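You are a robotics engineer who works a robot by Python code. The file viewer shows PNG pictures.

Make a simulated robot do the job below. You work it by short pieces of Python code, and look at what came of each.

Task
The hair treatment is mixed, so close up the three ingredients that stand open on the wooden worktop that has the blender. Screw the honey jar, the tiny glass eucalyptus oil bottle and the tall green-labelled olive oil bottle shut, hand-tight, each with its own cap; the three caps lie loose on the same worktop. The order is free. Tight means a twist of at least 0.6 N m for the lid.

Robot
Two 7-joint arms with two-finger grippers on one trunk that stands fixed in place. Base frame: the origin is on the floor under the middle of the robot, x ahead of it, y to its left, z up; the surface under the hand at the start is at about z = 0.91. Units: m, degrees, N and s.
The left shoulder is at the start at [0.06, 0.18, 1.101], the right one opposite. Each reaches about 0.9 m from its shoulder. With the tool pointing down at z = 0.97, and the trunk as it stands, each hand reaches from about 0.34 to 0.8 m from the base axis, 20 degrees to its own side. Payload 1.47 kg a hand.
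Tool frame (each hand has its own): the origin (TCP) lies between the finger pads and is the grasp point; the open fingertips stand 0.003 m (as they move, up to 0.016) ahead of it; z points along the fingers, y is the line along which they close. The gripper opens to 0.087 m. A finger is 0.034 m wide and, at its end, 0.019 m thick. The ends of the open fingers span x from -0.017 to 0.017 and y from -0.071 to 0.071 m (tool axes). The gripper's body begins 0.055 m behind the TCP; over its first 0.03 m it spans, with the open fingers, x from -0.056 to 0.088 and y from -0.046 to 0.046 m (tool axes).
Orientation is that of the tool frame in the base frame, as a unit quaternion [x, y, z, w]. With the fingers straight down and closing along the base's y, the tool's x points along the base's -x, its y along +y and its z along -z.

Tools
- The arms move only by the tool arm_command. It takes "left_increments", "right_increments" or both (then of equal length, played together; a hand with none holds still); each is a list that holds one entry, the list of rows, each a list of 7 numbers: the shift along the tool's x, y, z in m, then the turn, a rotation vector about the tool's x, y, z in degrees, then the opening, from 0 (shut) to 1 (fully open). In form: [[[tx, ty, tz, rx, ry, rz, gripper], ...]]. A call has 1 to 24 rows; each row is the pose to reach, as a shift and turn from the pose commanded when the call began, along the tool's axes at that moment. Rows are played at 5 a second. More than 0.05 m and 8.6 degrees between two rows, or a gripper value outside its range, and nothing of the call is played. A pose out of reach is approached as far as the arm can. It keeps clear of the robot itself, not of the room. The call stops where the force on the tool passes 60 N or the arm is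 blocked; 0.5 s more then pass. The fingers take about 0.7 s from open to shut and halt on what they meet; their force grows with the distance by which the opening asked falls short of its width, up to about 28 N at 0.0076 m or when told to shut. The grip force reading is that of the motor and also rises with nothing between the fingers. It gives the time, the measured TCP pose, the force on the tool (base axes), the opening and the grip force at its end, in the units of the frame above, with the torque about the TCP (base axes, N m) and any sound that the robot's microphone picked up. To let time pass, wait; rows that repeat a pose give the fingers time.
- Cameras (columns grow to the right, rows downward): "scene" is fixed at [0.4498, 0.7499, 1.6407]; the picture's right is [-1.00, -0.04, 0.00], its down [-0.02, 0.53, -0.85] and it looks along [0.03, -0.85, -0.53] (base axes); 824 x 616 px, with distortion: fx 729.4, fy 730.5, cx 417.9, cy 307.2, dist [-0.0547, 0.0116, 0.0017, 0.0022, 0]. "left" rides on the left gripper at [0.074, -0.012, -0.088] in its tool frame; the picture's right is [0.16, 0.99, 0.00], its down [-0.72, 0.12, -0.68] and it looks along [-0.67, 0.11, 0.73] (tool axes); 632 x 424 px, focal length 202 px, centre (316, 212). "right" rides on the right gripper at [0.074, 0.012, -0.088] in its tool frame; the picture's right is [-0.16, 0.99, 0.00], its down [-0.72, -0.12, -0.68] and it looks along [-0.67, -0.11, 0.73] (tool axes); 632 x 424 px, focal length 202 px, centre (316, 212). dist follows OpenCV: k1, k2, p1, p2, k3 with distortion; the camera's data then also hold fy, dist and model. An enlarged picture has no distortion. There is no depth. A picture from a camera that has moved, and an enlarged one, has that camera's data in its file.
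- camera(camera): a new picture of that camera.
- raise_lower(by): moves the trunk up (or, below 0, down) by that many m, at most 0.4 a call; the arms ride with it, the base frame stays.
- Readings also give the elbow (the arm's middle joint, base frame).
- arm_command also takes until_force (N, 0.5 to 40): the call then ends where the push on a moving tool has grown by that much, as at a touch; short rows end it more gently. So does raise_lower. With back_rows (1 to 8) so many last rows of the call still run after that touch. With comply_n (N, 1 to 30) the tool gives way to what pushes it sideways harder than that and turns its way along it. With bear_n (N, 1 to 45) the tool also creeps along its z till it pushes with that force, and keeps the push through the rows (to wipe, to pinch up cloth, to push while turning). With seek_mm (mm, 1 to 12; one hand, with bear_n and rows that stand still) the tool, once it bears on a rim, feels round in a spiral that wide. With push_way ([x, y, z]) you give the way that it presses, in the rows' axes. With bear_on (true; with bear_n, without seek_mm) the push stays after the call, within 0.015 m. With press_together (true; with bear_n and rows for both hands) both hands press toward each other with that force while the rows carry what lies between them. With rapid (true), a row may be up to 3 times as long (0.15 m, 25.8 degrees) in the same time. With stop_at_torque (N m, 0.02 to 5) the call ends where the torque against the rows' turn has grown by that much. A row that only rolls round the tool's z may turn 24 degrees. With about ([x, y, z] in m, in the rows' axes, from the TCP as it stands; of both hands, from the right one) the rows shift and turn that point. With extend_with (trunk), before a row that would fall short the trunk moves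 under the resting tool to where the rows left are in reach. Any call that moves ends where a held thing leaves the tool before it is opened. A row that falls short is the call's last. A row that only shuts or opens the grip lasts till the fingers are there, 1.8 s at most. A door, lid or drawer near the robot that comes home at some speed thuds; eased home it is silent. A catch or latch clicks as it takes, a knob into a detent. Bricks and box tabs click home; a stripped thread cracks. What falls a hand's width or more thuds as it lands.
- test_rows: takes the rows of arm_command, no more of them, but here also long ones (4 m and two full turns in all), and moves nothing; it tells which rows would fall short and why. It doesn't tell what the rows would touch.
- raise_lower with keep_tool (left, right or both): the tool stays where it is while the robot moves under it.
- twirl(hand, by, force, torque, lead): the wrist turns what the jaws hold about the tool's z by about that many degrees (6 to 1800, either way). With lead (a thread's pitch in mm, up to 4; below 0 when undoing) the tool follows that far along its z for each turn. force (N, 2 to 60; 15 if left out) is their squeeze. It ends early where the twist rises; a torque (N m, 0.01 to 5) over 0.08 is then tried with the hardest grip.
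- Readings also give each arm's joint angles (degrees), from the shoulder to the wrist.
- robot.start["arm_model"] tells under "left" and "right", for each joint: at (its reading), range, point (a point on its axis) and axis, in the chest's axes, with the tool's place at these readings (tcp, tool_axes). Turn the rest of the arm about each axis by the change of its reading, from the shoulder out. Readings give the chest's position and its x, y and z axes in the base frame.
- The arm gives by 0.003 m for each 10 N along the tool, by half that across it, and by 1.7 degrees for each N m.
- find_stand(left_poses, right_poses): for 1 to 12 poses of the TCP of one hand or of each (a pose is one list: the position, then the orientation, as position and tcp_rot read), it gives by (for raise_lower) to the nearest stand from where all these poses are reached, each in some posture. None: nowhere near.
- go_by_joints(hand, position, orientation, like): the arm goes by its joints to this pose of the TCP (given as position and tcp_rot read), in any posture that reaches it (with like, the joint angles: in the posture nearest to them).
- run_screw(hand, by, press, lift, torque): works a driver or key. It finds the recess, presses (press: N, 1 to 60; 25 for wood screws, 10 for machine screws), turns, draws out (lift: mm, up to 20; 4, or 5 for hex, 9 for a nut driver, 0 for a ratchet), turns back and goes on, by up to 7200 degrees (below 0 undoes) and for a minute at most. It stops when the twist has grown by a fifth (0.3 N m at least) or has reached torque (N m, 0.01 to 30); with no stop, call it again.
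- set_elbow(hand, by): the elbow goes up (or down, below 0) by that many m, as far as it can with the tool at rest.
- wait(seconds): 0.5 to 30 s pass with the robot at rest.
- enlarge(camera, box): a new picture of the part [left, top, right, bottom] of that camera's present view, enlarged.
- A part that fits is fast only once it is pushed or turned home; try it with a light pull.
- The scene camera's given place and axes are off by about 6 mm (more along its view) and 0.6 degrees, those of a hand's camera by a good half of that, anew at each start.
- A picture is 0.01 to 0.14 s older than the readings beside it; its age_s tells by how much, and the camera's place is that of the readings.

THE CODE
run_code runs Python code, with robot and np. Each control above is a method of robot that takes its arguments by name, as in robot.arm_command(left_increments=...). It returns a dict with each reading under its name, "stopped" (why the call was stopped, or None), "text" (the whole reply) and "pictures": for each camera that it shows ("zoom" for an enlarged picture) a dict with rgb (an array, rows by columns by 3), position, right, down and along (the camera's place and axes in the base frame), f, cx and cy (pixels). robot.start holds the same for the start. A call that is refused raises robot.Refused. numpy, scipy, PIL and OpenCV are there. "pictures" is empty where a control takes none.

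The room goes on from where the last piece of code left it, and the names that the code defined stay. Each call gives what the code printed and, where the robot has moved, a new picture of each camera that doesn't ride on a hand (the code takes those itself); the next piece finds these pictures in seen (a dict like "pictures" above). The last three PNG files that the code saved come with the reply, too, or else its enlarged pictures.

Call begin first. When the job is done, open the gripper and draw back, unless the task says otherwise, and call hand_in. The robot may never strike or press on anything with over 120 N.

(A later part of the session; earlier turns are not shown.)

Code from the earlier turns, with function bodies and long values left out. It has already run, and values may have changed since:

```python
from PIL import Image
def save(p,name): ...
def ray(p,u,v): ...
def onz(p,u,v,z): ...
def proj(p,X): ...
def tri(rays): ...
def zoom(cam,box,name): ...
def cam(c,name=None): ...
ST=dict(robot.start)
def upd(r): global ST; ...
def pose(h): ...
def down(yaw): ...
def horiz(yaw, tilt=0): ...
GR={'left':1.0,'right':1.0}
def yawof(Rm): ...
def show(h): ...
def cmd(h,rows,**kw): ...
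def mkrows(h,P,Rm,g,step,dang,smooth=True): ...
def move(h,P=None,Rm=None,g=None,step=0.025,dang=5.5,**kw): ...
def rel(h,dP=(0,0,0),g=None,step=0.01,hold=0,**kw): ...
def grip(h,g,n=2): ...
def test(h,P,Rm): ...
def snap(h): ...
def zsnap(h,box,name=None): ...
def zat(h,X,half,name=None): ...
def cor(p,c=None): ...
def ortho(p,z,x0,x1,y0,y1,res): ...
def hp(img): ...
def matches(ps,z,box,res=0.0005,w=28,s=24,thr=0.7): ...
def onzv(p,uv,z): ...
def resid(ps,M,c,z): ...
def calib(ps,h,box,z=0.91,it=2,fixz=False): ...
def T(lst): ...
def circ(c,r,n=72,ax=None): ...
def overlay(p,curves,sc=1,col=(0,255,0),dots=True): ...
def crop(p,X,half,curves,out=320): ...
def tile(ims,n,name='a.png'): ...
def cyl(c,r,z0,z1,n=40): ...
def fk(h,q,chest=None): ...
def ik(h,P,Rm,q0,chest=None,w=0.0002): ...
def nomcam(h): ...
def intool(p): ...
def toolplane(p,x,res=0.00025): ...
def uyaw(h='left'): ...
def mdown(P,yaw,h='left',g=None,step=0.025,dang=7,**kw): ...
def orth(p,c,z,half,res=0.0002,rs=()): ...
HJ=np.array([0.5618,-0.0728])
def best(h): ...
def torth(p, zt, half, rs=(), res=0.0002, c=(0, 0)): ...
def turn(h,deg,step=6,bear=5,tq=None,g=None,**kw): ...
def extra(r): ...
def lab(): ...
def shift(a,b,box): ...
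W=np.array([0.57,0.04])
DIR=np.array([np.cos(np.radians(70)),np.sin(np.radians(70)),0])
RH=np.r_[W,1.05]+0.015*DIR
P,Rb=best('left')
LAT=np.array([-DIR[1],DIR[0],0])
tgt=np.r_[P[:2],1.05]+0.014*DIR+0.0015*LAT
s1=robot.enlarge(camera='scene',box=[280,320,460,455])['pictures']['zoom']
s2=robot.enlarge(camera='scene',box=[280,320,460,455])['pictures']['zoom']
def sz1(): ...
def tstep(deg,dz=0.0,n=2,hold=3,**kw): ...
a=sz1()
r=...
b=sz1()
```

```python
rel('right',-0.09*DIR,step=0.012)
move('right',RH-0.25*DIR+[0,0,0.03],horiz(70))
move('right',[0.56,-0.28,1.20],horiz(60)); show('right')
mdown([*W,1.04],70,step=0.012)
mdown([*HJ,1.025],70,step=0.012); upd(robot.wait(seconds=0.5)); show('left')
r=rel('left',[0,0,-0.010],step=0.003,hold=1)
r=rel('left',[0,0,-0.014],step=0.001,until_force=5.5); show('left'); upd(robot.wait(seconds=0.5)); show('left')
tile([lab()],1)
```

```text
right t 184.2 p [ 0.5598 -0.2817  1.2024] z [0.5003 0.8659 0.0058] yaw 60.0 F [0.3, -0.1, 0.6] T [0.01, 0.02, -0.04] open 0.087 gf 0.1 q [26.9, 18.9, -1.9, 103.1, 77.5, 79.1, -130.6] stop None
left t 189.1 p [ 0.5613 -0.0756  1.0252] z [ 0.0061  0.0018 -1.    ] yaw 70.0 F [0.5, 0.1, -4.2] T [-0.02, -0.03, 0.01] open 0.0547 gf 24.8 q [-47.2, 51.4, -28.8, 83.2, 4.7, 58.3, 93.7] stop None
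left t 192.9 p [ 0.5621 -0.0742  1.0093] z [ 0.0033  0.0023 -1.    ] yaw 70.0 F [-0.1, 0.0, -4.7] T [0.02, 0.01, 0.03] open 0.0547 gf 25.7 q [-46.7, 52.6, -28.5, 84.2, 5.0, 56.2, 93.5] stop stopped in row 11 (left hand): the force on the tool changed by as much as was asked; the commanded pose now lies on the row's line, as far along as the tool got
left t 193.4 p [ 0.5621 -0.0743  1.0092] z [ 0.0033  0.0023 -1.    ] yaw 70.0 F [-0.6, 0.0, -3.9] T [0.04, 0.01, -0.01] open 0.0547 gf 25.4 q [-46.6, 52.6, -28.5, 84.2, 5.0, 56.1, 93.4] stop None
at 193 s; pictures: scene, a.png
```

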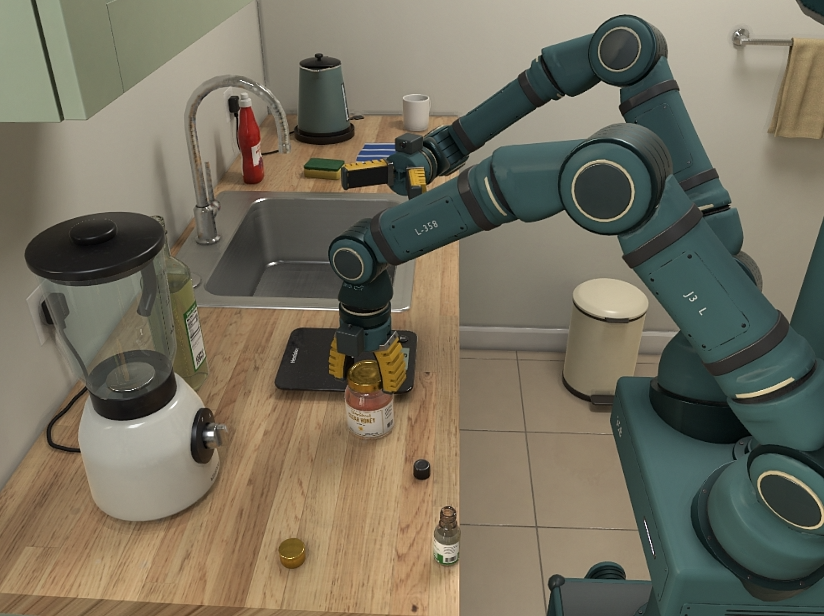

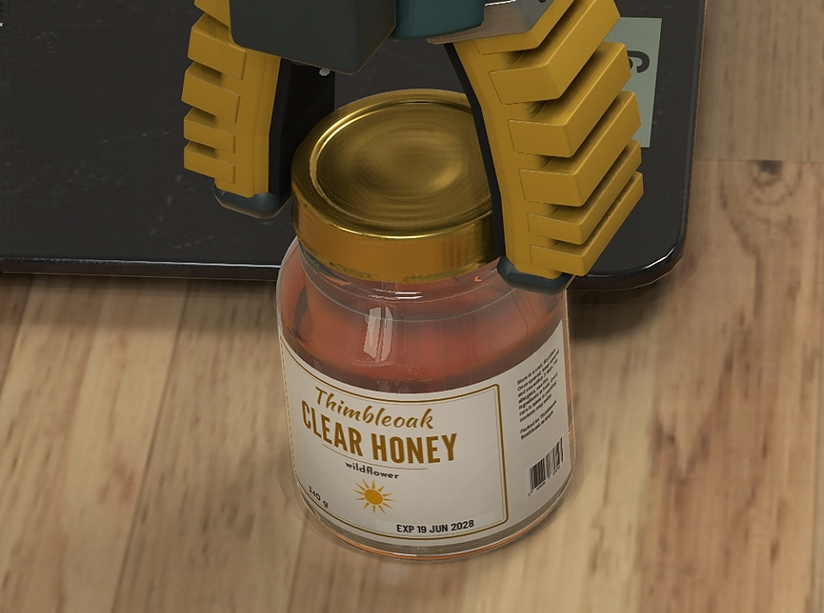

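```python
rel('left',[0,0,-0.002],step=0.001,hold=3); show('left')
cmd('left',[[0,0,0,0,0,0,g] for g in (0.45,0.54,0.58,0.61,0.64,0.67,0.72,0.8,0.8)]); show('left')
rel('left',[0,0,0.07],step=0.012)
tile([lab()],1)
EB=np.array([0.4450,0.1588])
ev=[]
for P,yaw in [([0.50,0.11,1.07],130),([0.47,0.15,1.06],60),([0.45,0.14,1.06],0)]:
    mdown(P,yaw); upd(robot.wait(seconds=0.5)); show('left')
    ev.append(zat('left',[*EB,0.965],60))
tile([orth(p,EB,z,0.02,res=0.0001,rs=[0.008]) for z in (0.993,0.996) for p in ev],3,'b.png')
```

```text
left t 194.4 p [ 0.562  -0.0744  1.009 ] z [ 0.0066  0.0046 -1.    ] yaw 70.0 F [-0.4, -1.1, -0.4] T [0.04, -0.02, -0.05] open 0.0549 gf 25.9 q [-46.7, 52.6, -28.5, 84.2, 5.0, 56.0, 93.5] stop None
left t 198.1 p [ 0.5621 -0.0746  1.0096] z [ 0.0066  0.0046 -1.    ] yaw 70.0 F [0.2, -0.2, 0.1] T [0.01, -0.01, 0.02] open 0.0706 gf 2.7 q [-46.7, 52.7, -28.5, 84.1, 5.0, 56.2, 93.5] stop None
left t 202.3 p [0.4998 0.1094 1.0685] z [-0.0017 -0.0036 -1.    ] yaw 129.8 F [0.1, 0.3, -0.1] T [-0.01, 0.0, 0.0] open 0.0706 gf 2.7 q [-55.3, 33.2, -52.7, 107.7, 7.4, 53.6, 132.3] stop None
left t 205.2 p [0.4712 0.1507 1.0591] z [ 0.0027 -0.0007 -1.    ] yaw 60.2 F [0.3, -1.6, -0.5] T [-0.02, -0.03, -0.01] open 0.0706 gf 3.1 q [-42.9, 21.7, -38.2, 115.4, -8.9, 49.7, 72.5] stop None
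left t 207.8 p [0.4484 0.1398 1.0602] z [ 0.002 -0.002 -1.   ] yaw -0.1 F [0.1, -0.6, -0.3] T [0.0, -0.03, 0.02] open 0.0706 gf 2.3 q [-34.8, 17.1, -25.1, 119.2, -16.3, 50.0, 21.3] stop None
at 208 s; pictures: scene, a.png, b.png
```

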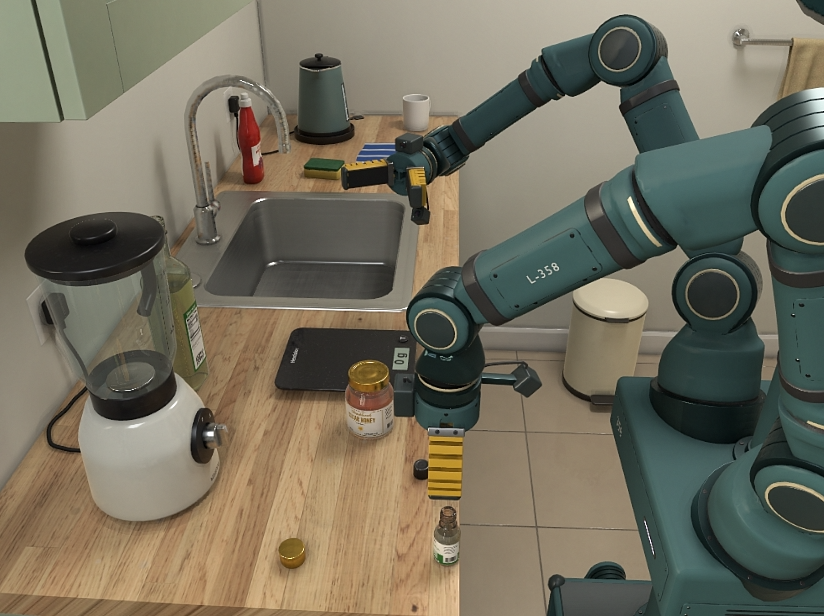

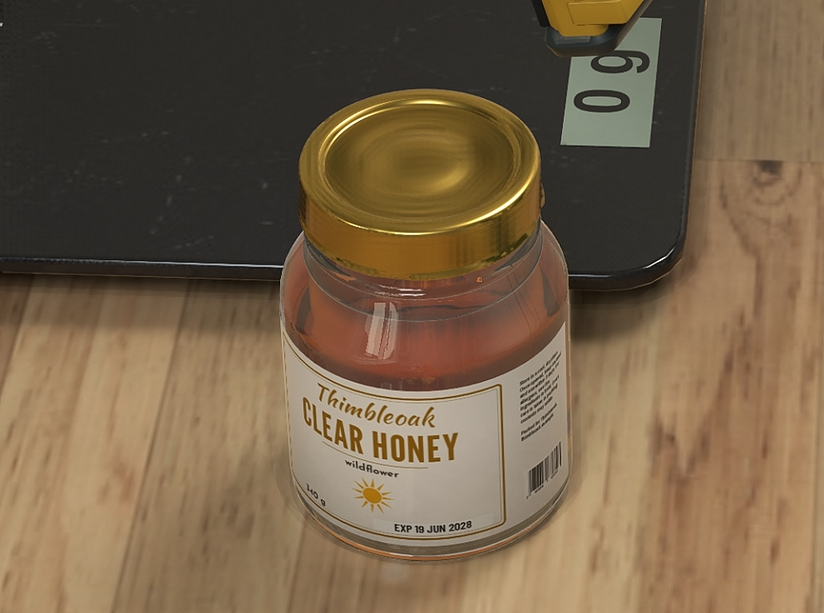

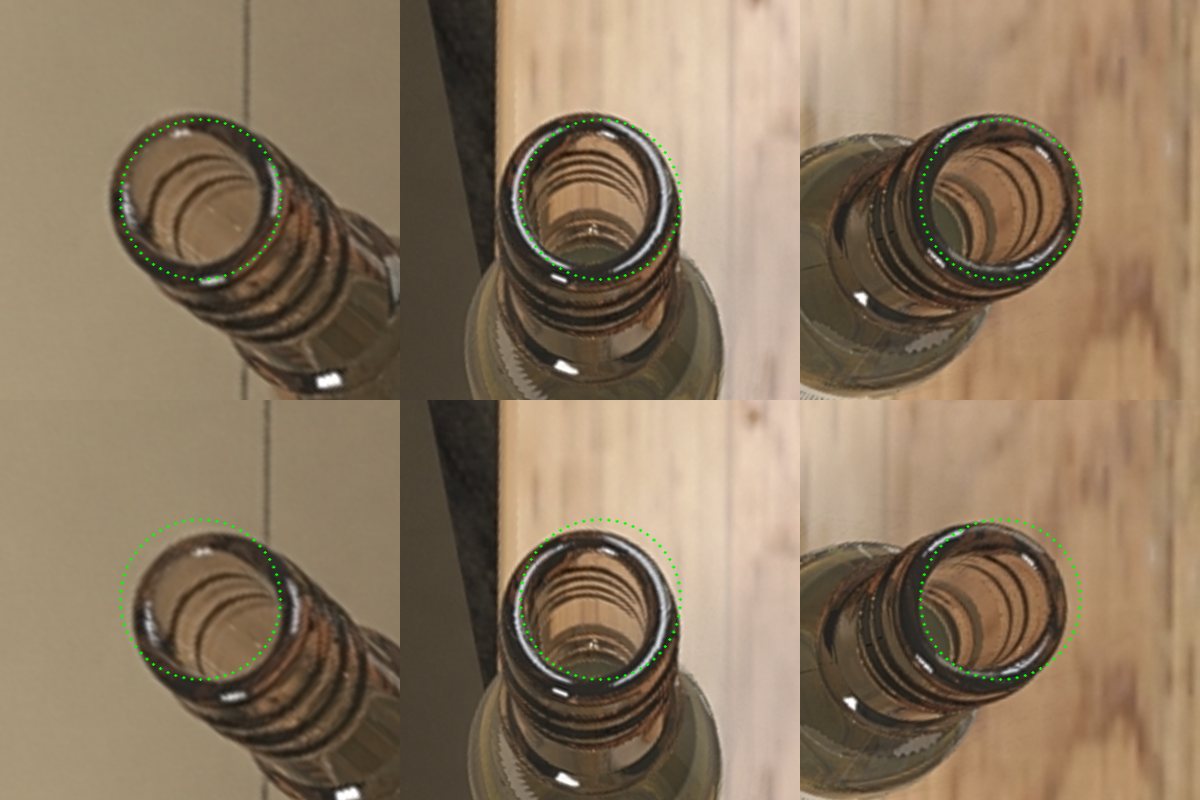

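```python
EB=np.array([0.4444,0.1588])
e0=robot.enlarge(camera='scene',box=[380,480,517,583])['pictures']['zoom']
mdown([*EB,1.05],70,g=0.5); mdown([*EB,1.02],70,step=0.01); upd(robot.wait(seconds=0.5)); show('left'); P,Rb=best('left'); print(P)
z=zsnap('left',[256,120,376,200],'b.png')
tile([torth(z,P[2]-0.993,0.02,res=0.0001,rs=[0.0085])],1)
```

```text
left t 212.2 p [0.4437 0.1554 1.0197] z [-0.0011  0.0016 -1.    ] yaw 69.8 F [-0.4, 0.4, 0.1] T [0.01, -0.01, 0.0] open 0.0448 gf 3.9 q [-43.5, 22.5, -40.5, 123.1, -8.6, 41.5, 81.4] stop None
[0.4442 0.1562 1.0192]
at 212 s; pictures: scene, b.png, a.png
```

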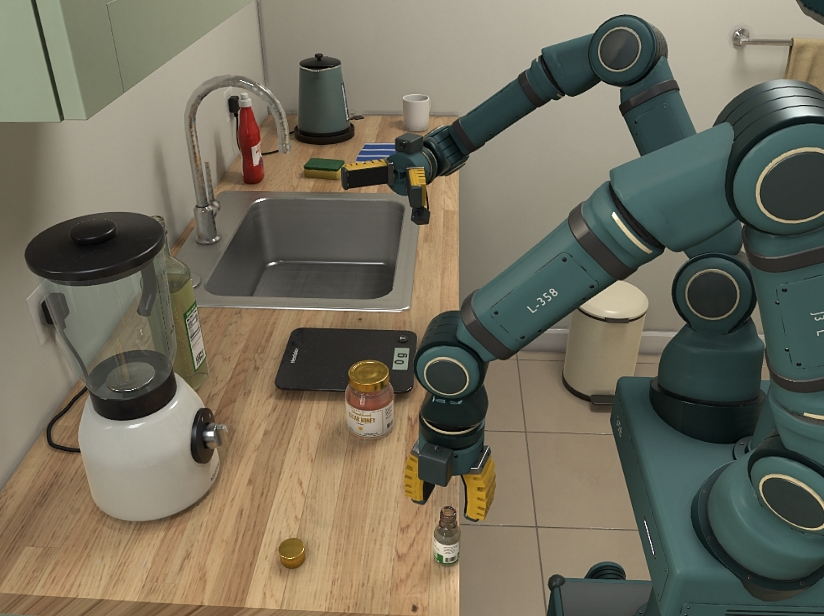

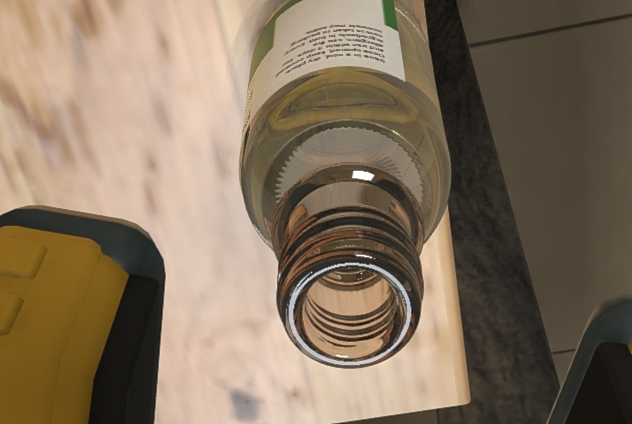

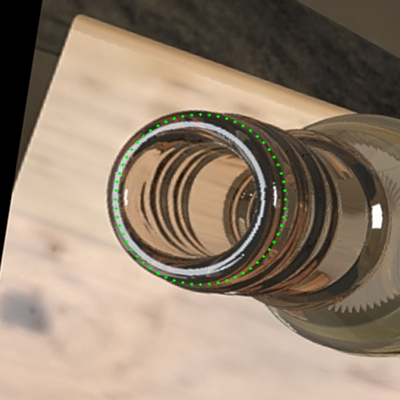

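```python
cmd('left',[[-0.0012,0.0001,a,0,0,0,0.5] for a in (0.005,0.012,0.019,0.025,0.025)]); show('left')
z0=zsnap('left',[256,150,376,230])
cmd('left',[[0,0,0,0,0,0,g] for g in (0.44,0.38,0.32,0.28,0.25,0.22,0.19,0.17,0.15,0.13,0.13,0.13)]); show('left')
z1=zsnap('left',[256,150,376,230])
tile([z0['rgb'],z1['rgb']],2); zoom('scene',[380,480,517,583],'b.png');
```

```text
left t 213.3 p [0.4428 0.1586 0.9935] z [ 0.0016  0.0011 -1.    ] yaw 70.0 F [0.6, 0.0, -0.1] T [-0.01, 0.01, -0.01] open 0.0448 gf 3.8 q [-40.8, 25.3, -39.4, 124.4, -7.2, 37.2, 79.8] stop None
left t 217.5 p [0.4428 0.1582 0.9936] z [ 0.0016  0.0011 -1.    ] yaw 70.0 F [0.8, -0.8, 0.8] T [0.0, 0.01, 0.01] open 0.0133 gf 6.1 q [-40.9, 25.3, -39.4, 124.4, -7.2, 37.2, 79.8] stop None
at 218 s; pictures: scene, a.png, b.png
```

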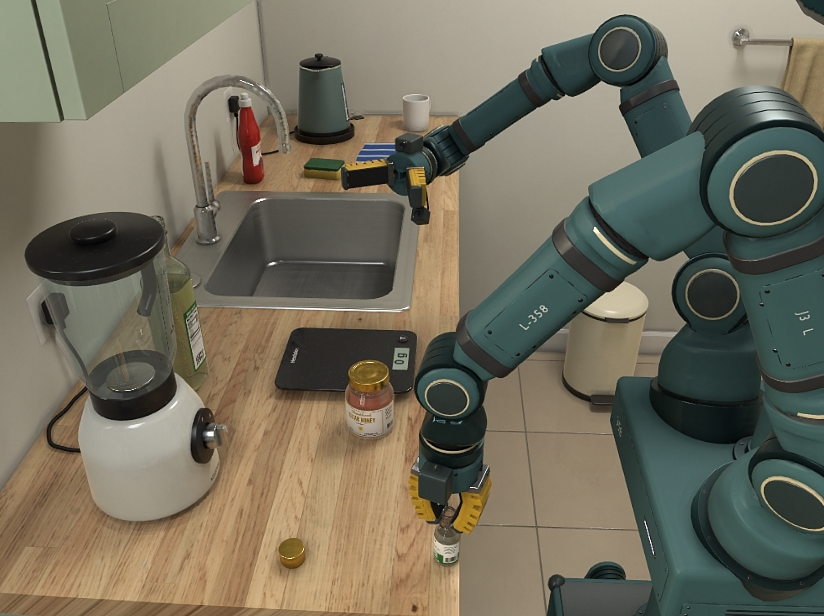

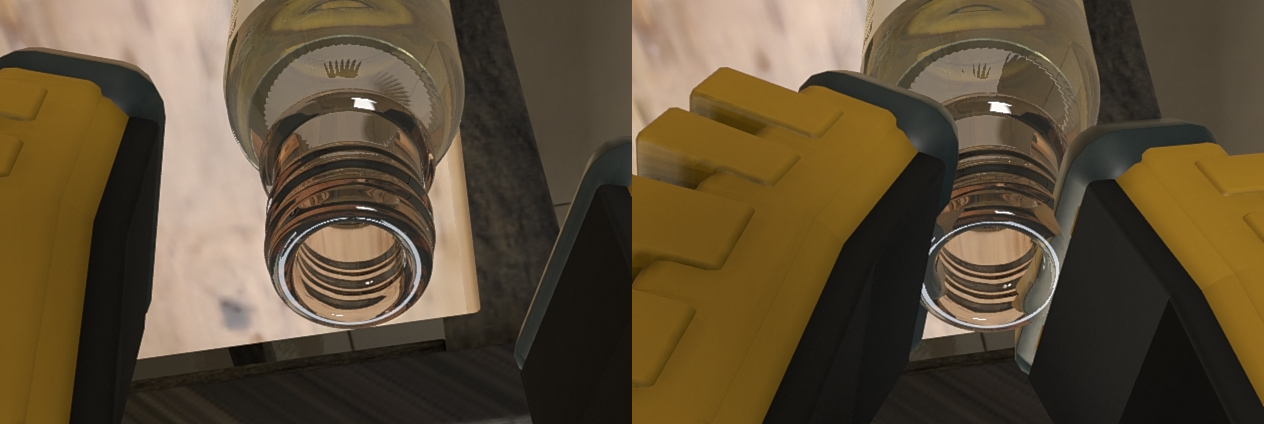

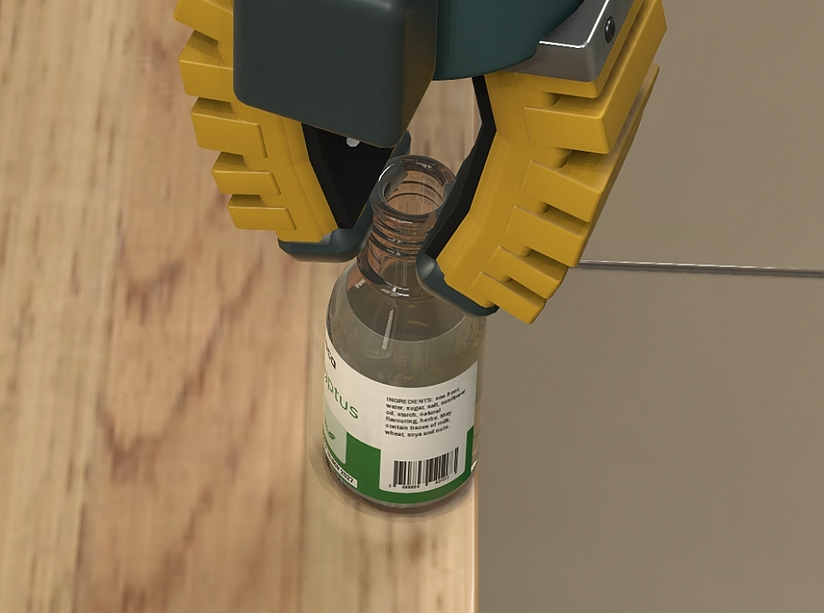

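```python
for g in (0.09,0.05):
    cmd('left',[[0,0,0,0,0,0,g]]*3); show('left')
z2=zsnap('left',[256,150,376,230])
tile([z1['rgb'],z2['rgb']],2); zoom('scene',[380,480,517,583],'b.png');
```

```text
left t 218.9 p [0.4441 0.1584 0.9937] z [ 0.0044  0.0007 -1.    ] yaw 70.0 F [0.9, 0.3, 3.4] T [0.0, -0.02, 0.02] open 0.0115 gf 14.6 q [-40.9, 25.3, -39.3, 124.4, -7.2, 37.2, 79.8] stop None
left t 220.0 p [0.4441 0.1582 0.9939] z [ 0.0044  0.0007 -1.    ] yaw 70.0 F [-0.2, -0.6, 2.8] T [0.0, 0.0, 0.06] open 0.0103 gf 18.7 q [-40.9, 25.3, -39.3, 124.3, -7.2, 37.2, 79.8] stop None
at 220 s; pictures: scene, a.png, b.png
```

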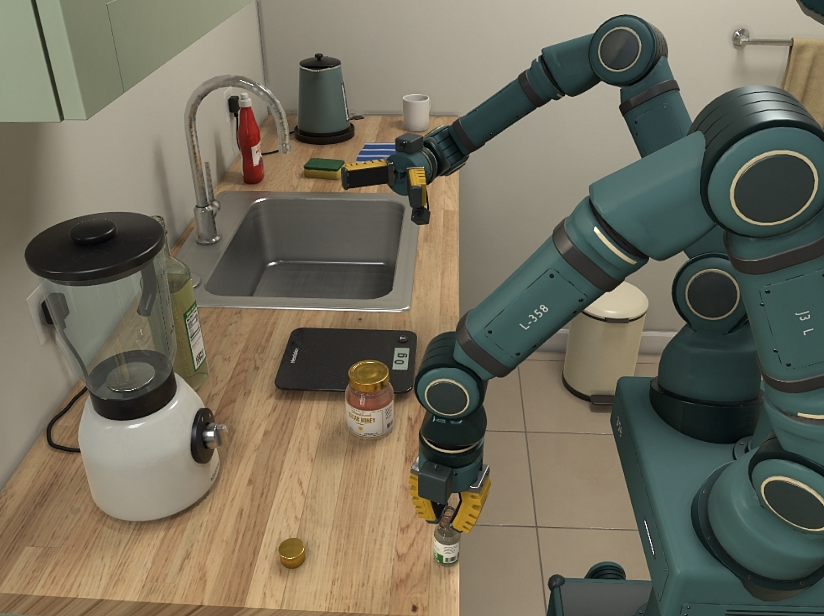

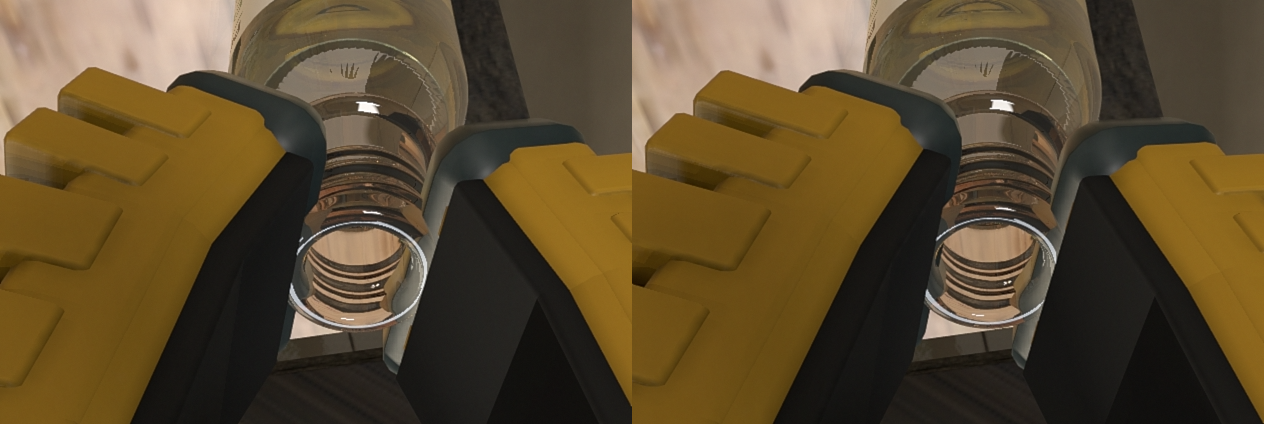

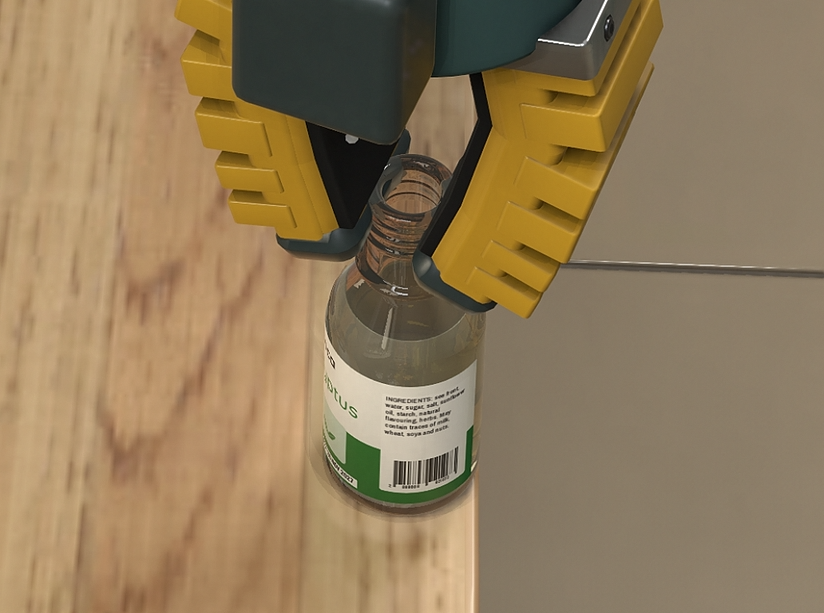

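```python
rel('left',[0,0,0.008],step=0.002,hold=1); show('left')
z3=zsnap('left',[256,150,376,230])
print(shift(z2['rgb'],z3['rgb'],(320,80,400,130)))
rel('left',[0.04,-0.01,0.01],step=0.008,hold=1); show('left')
z4=zsnap('left',[256,150,376,230])
tile([z3['rgb'],z4['rgb']],2); s1=robot.enlarge(camera='scene',box=[345,465,482,568])['pictures']['zoom']
P,Rb=best('left')
Image.fromarray(overlay(s1,cyl(P[:2],0.0155,P[2]-0.080,P[2]-0.035,40))).save('b.png')
```

```text
left t 221.2 p [0.4425 0.1591 1.0017] z [ 0.0044  0.0007 -1.    ] yaw 70.0 F [0.8, -0.9, -0.5] T [0.02, 0.02, 0.03] open 0.0094 gf 17.4 q [-41.7, 24.3, -39.8, 124.1, -7.7, 38.4, 80.2] stop None
(0, -1, 0.97)
left t 223.0 p [0.485  0.1486 1.0119] z [ 0.0044  0.0007 -1.    ] yaw 70.0 F [0.0, -1.0, 0.5] T [0.01, -0.01, 0.0] open 0.0094 gf 16.8 q [-39.0, 28.4, -37.3, 115.5, -4.8, 43.0, 78.3] stop None
at 223 s; pictures: scene, a.png, b.png
```

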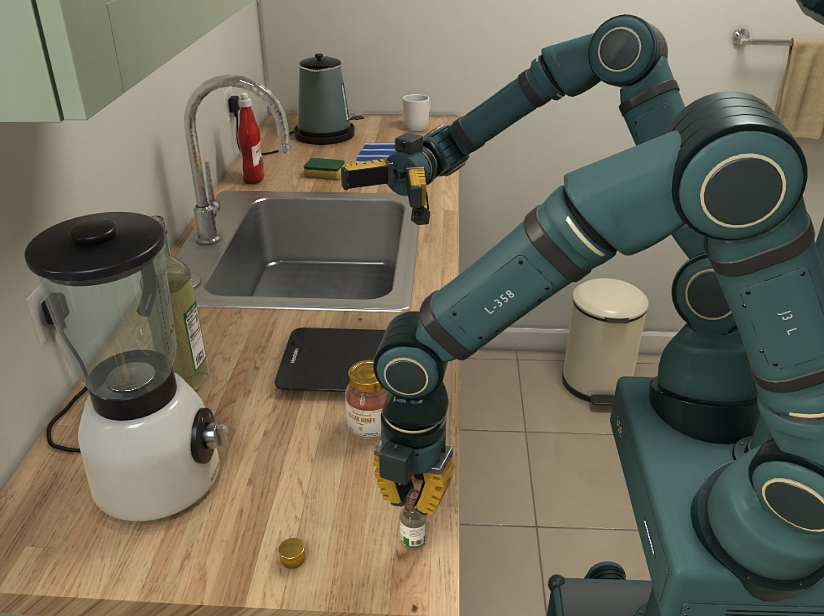

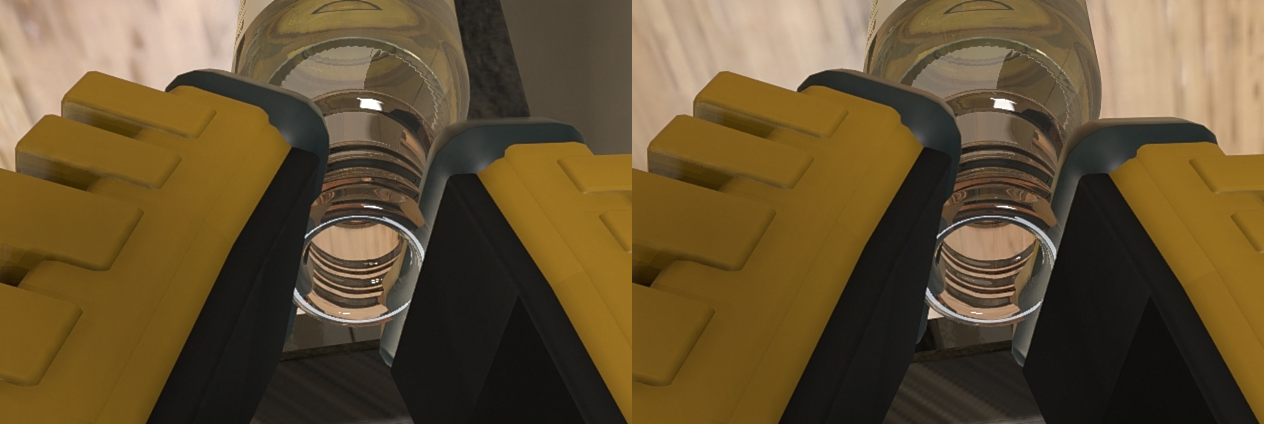

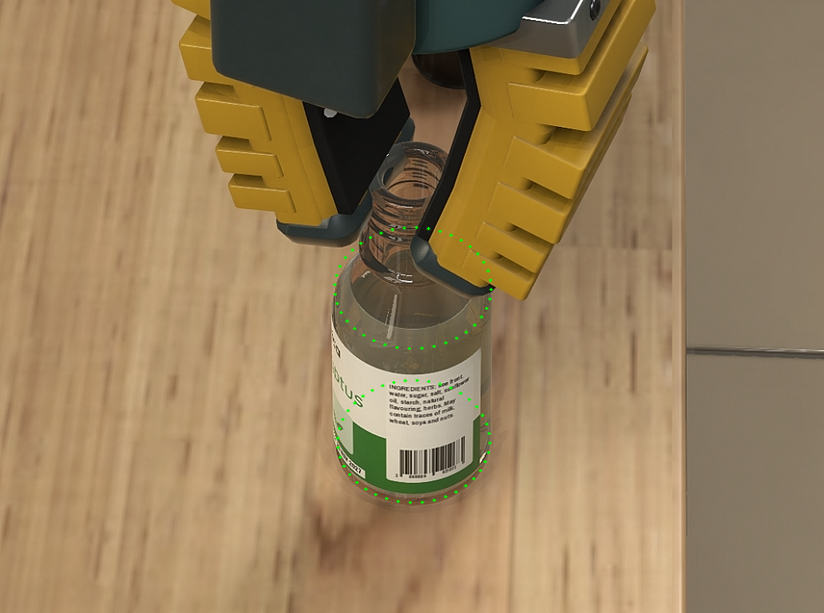

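```python
W2=np.array([0.56,0.02])
mdown([0.52,0.10,1.12],70,step=0.015); mdown([*W2,1.193],70,step=0.015); upd(robot.wait(seconds=0.5)); show('left')
P,Rb=best('left'); print(P)
RH2=np.r_[P[:2],P[2]-0.058]+0.002*DIR
move('right',RH2-0.2*DIR+[0,0,0.01],horiz(70),g=0.65)
move('right',RH2-0.06*DIR,horiz(70),step=0.02); upd(robot.wait(seconds=0.5)); show('right')
zr=zsnap('right',[220,100,420,234])
s1=robot.enlarge(camera='scene',box=[290,275,450,395])['pictures']['zoom']
cv=cyl(P[:2],0.0155,P[2]-0.080,P[2]-0.035,40)
Image.fromarray(overlay(zr,cv)).save('a.png');Image.fromarray(overlay(s1,cv)).save('b.png')
```

```text
left t 227.9 p [0.5612 0.0205 1.1928] z [ 0.0028 -0.0005 -1.    ] yaw 69.9 F [-0.8, -0.4, -0.5] T [-0.02, -0.01, -0.01] open 0.0094 gf 16.3 q [-46.4, 36.2, -32.8, 75.9, -0.5, 78.8, 87.9] stop None
[0.5616 0.0206 1.1927]
right t 232.0 p [ 0.544  -0.0323  1.1352] z [0.3389 0.9408 0.0003] yaw 70.2 F [-0.6, -0.2, -0.9] T [-0.02, 0.02, -0.02] open 0.0587 gf 3.6 q [11.0, 28.0, 9.9, 119.0, 92.5, 60.2, -152.0] stop None
at 232 s; pictures: scene, a.png, b.png
```

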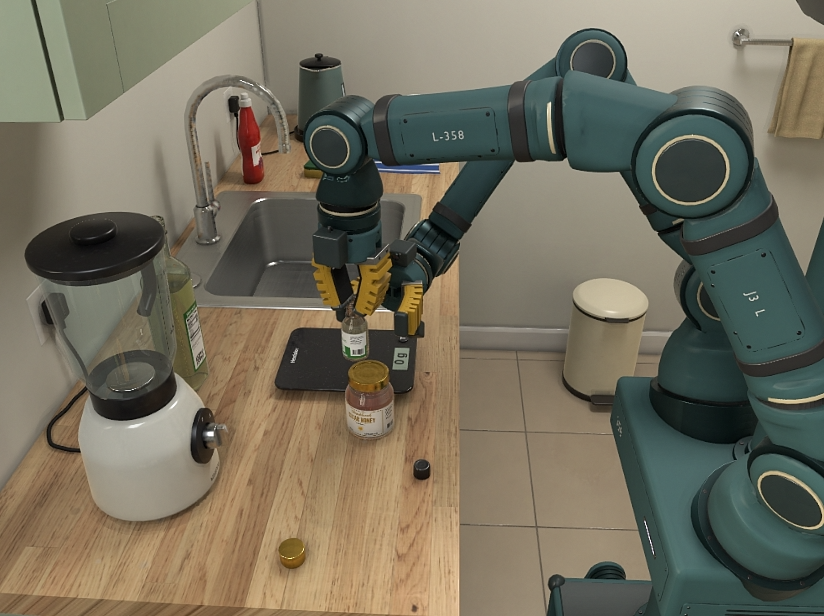

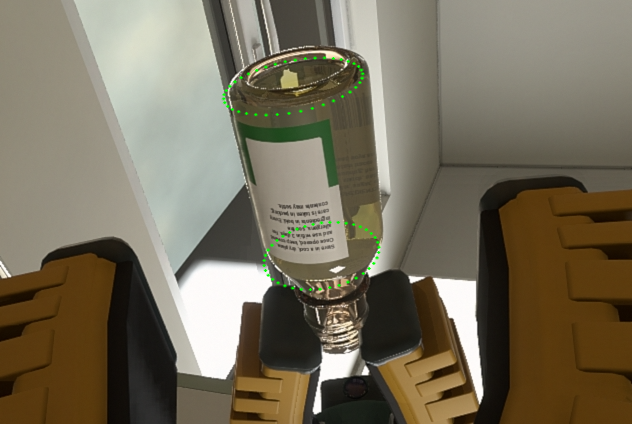

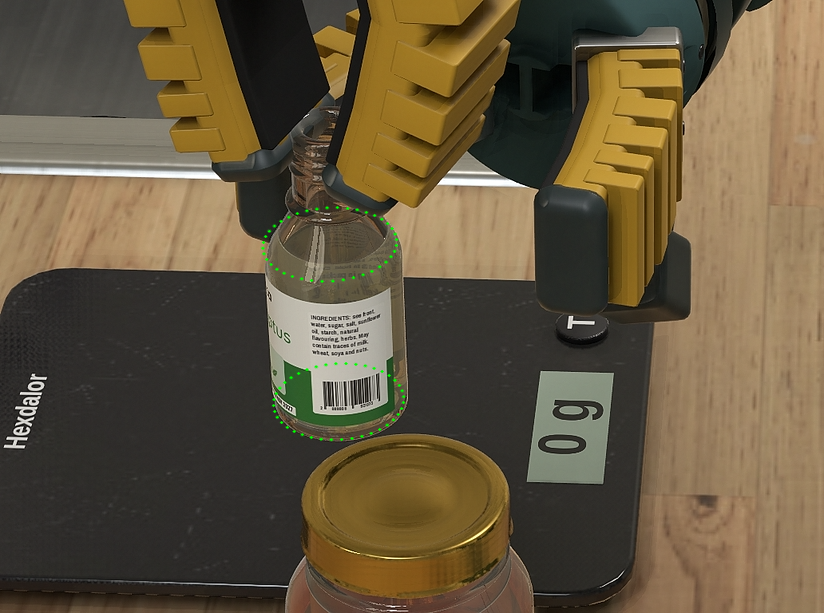

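```python
move('right',RH2-0.02*DIR,horiz(70),step=0.01)
r=move('right',RH2,horiz(70),step=0.005); show('right')
def sz2(): return robot.enlarge(camera='scene',box=[290,275,450,395])['pictures']['zoom']
a=sz2(); la=zsnap('left',[230,110,400,224])
cmd('right',[[0,0,0,0,0,0,g] for g in (0.58,0.5,0.44,0.40,0.37,0.34,0.31,0.28,0.25,0.2,0.1,0,0,0)]); show('right'); show('left')
b=sz2(); lb=zsnap('left',[230,110,400,224]); tile([a['rgb'],b['rgb']],2); tile([la['rgb'],lb['rgb']],2,'b.png'); zsnap('right',[220,120,420,254],'c.png');
```

```text
right t 234.6 p [0.5615 0.0221 1.1333] z [0.3466 0.938  0.    ] yaw 69.7 F [0.4, 0.9, 0.1] T [0.01, -0.01, 0.01] open 0.0587 gf 3.5 q [6.0, 32.7, 12.5, 115.7, 99.1, 54.8, -155.1] stop None
right t 239.2 p [0.5618 0.0224 1.1333] z [ 0.3514  0.9362 -0.0008] yaw 69.4 F [0.0, 0.2, 0.6] T [0.0, 0.0, -0.04] open 0.0283 gf 26.7 q [5.9, 32.7, 12.5, 115.8, 99.4, 54.6, -155.3] stop None
left t 239.2 p [0.5612 0.0205 1.1928] z [ 0.0028 -0.0005 -1.    ] yaw 70.0 F [-0.2, -0.3, 0.1] T [-0.01, 0.0, 0.02] open 0.0094 gf 16.7 q [-46.4, 36.2, -32.8, 75.9, -0.4, 78.8, 88.0] stop None
at 239 s; pictures: scene, a.png, b.png, c.png
```

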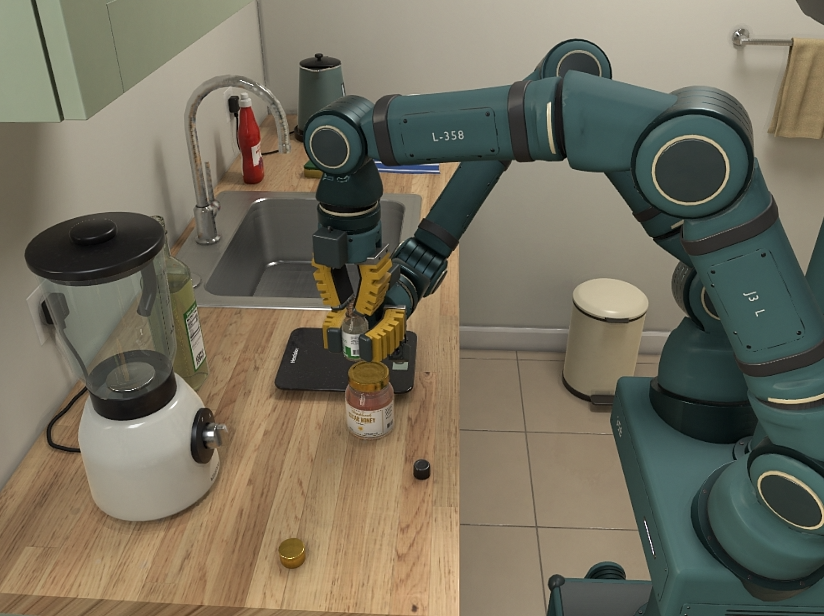

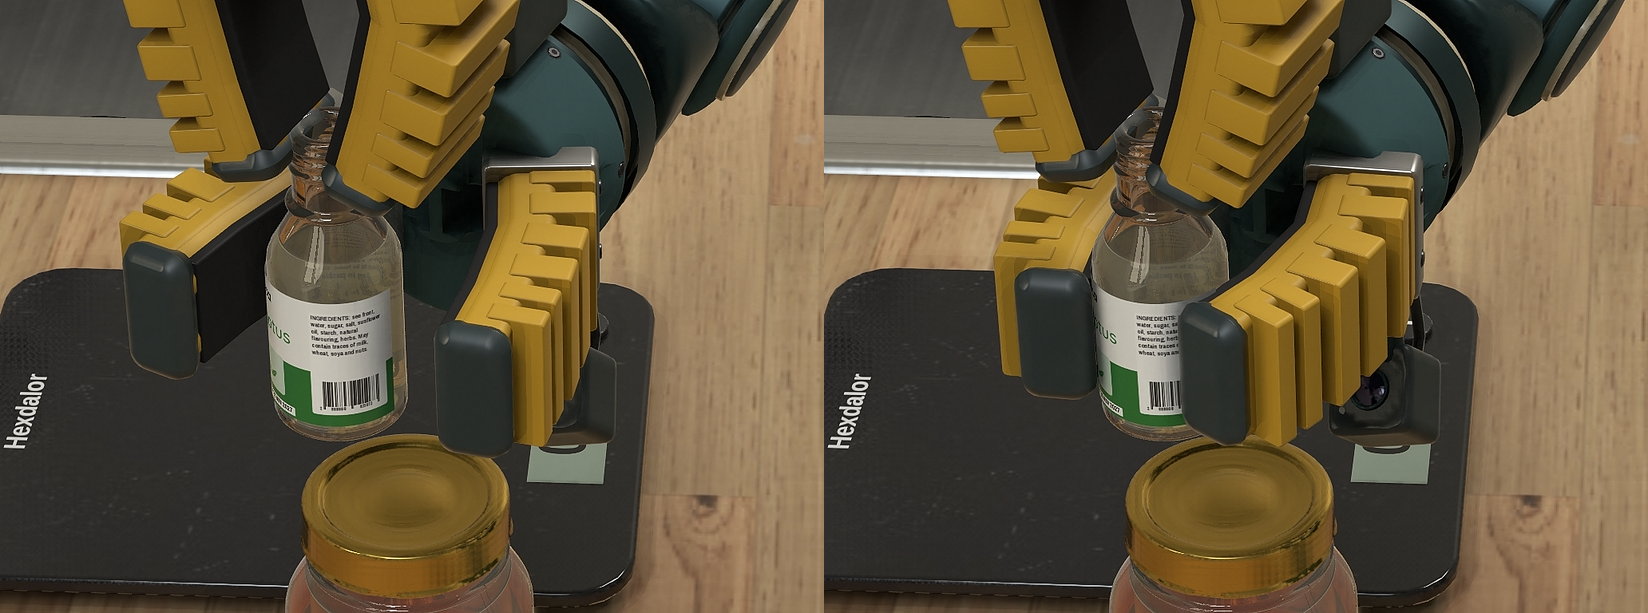

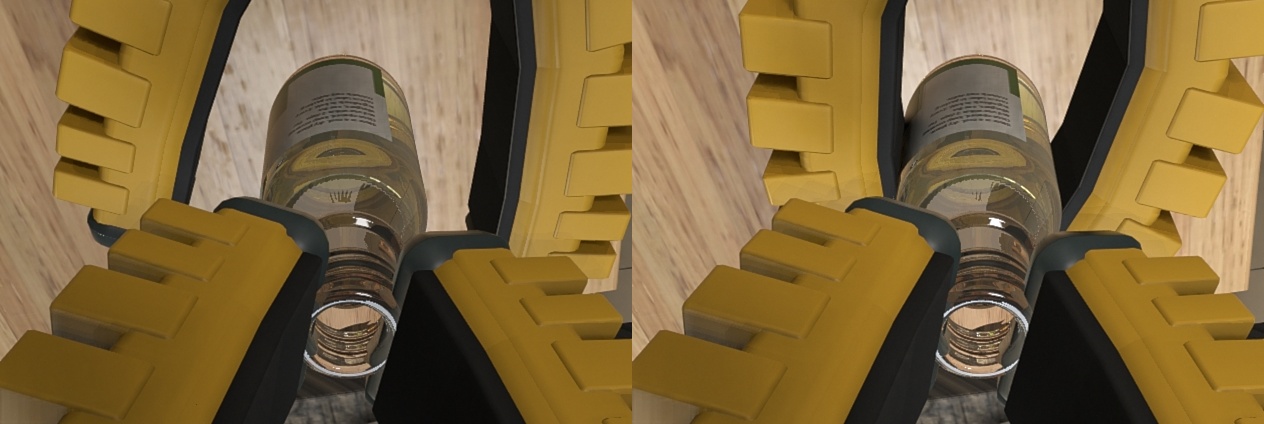

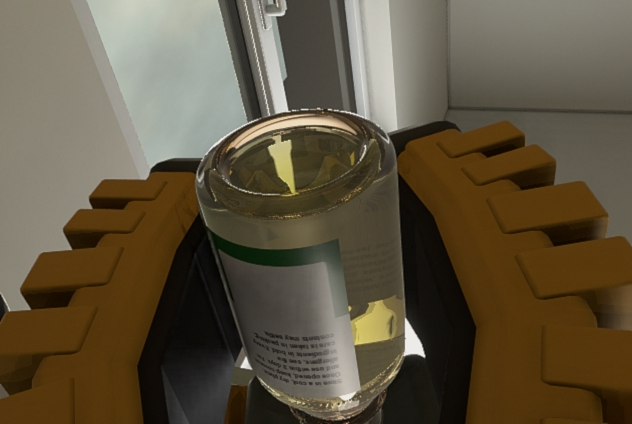

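```python
cmd('left',[[0,0,0,0,0,0,g] for g in (0.12,0.18,0.25,0.33,0.42,0.5,0.5)]); 
lb=zsnap('left',[230,110,400,224])
rel('left',[0,0,0.035],step=0.01,hold=1); show('left'); show('right')
b=sz2(); cv=cyl(P[:2],0.0155,P[2]-0.080,P[2]-0.035,40)+[circ([*P[:2],P[2]-0.001],0.0085,30)]
Image.fromarray(overlay(b,cv)).save('b.png')
lc=zsnap('left',[230,90,400,204]); tile([lb['rgb'],overlay(lc,cv)],2)
zsnap('right',[220,120,420,254],'c.png');
```

```text
left t 242.5 p [0.5598 0.0197 1.2285] z [ 0.0028 -0.0005 -1.    ] yaw 70.0 F [-0.4, 1.1, -1.0] T [-0.02, -0.01, -0.01] open 0.0454 gf 4.3 q [-46.7, 35.8, -32.7, 70.5, -0.6, 84.6, 88.2] stop None
right t 242.5 p [0.5617 0.0224 1.1332] z [ 0.3492  0.937  -0.0008] yaw 69.6 F [-0.1, -0.1, 0.5] T [-0.03, 0.0, 0.01] open 0.0283 gf 27.0 q [5.9, 32.7, 12.5, 115.7, 99.3, 54.7, -155.2] stop None
at 243 s; pictures: scene, b.png, a.png, c.png
```

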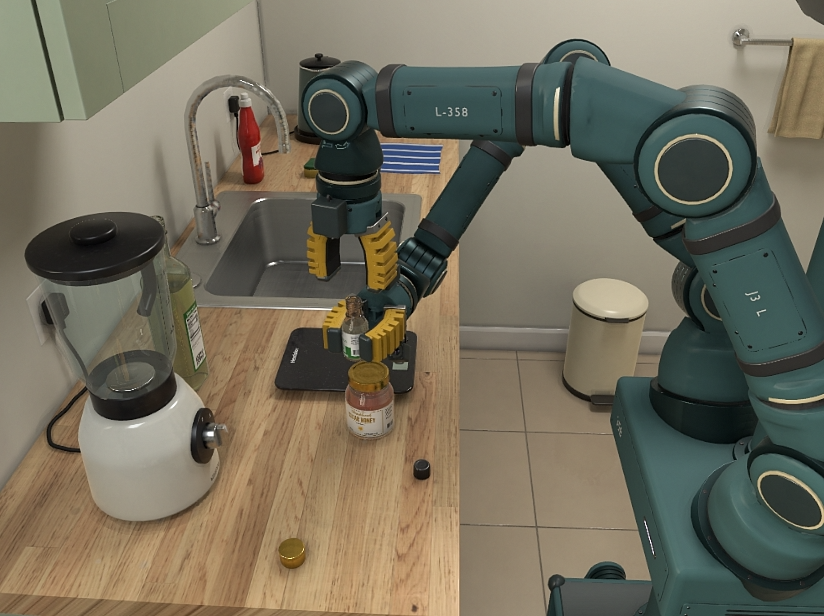

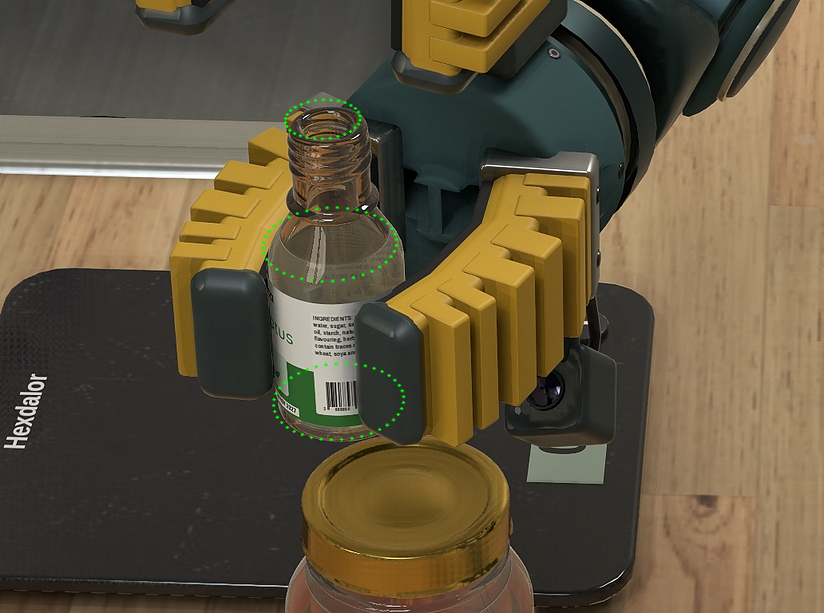

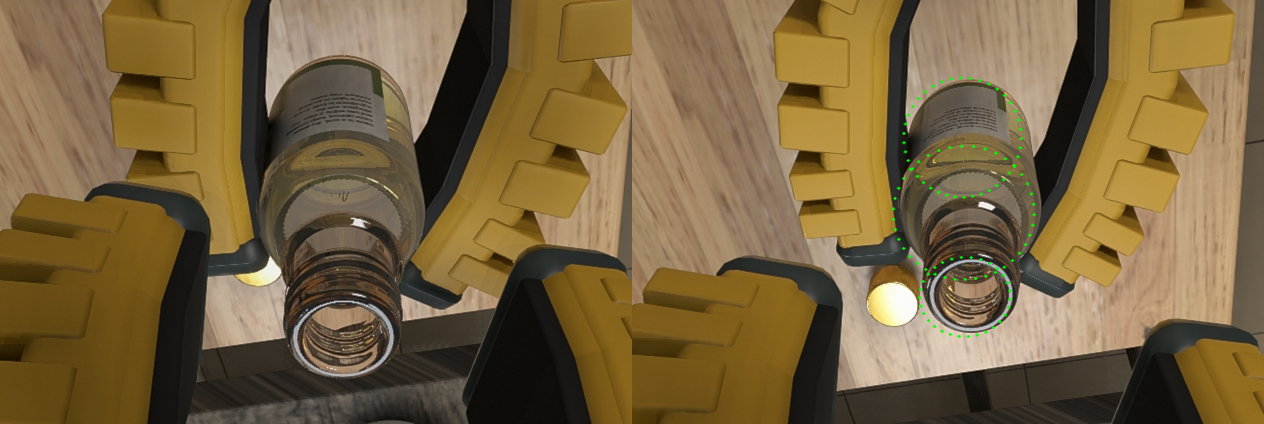

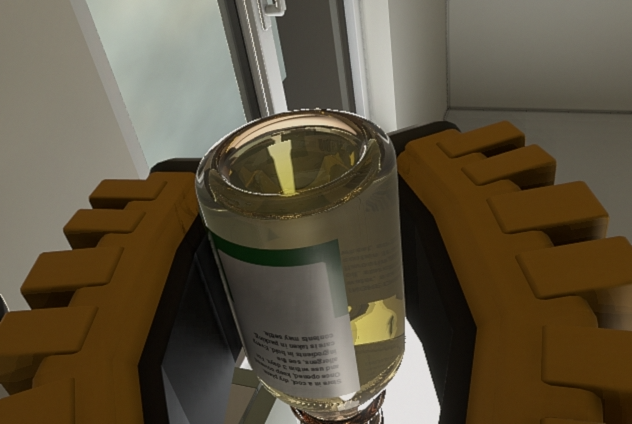

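```python
rel('left',[0,0,0.02],step=0.01)
rel('right',[0.03,-0.15,0.0],step=0.012,hold=1); show('right')
BC=np.array([0.4794,0.0211])
mdown([0.49,0.04,1.10],20,g=0.45); mdown([*BC,0.96],20,step=0.02); upd(robot.wait(seconds=0.5)); show('left'); P,Rb=best('left'); print(P)
z=zsnap('left',[256,110,376,190],'b.png')
tile([torth(z,P[2]-zz,0.02,res=0.0001,rs=[0.011]) for zz in (0.914,0.930)],2)
```

```text
right t 246.5 p [ 0.593  -0.1278  1.1335] z [ 0.3503  0.9366 -0.0016] yaw 69.5 F [-0.5, 0.0, 0.5] T [-0.02, 0.01, -0.01] open 0.0283 gf 26.3 q [17.5, 31.0, 5.5, 105.6, 80.9, 68.4, -140.8] stop None
left t 251.1 p [0.4785 0.0206 0.9624] z [-0.0003  0.002  -1.    ] yaw 20.0 F [0.0, -0.5, 0.2] T [0.01, 0.04, 0.01] open 0.0407 gf 4.2 q [-38.9, 39.1, -21.3, 112.6, -8.9, 38.1, 48.5] stop None
[0.479  0.0202 0.9622]
at 251 s; pictures: scene, b.png, a.png
```

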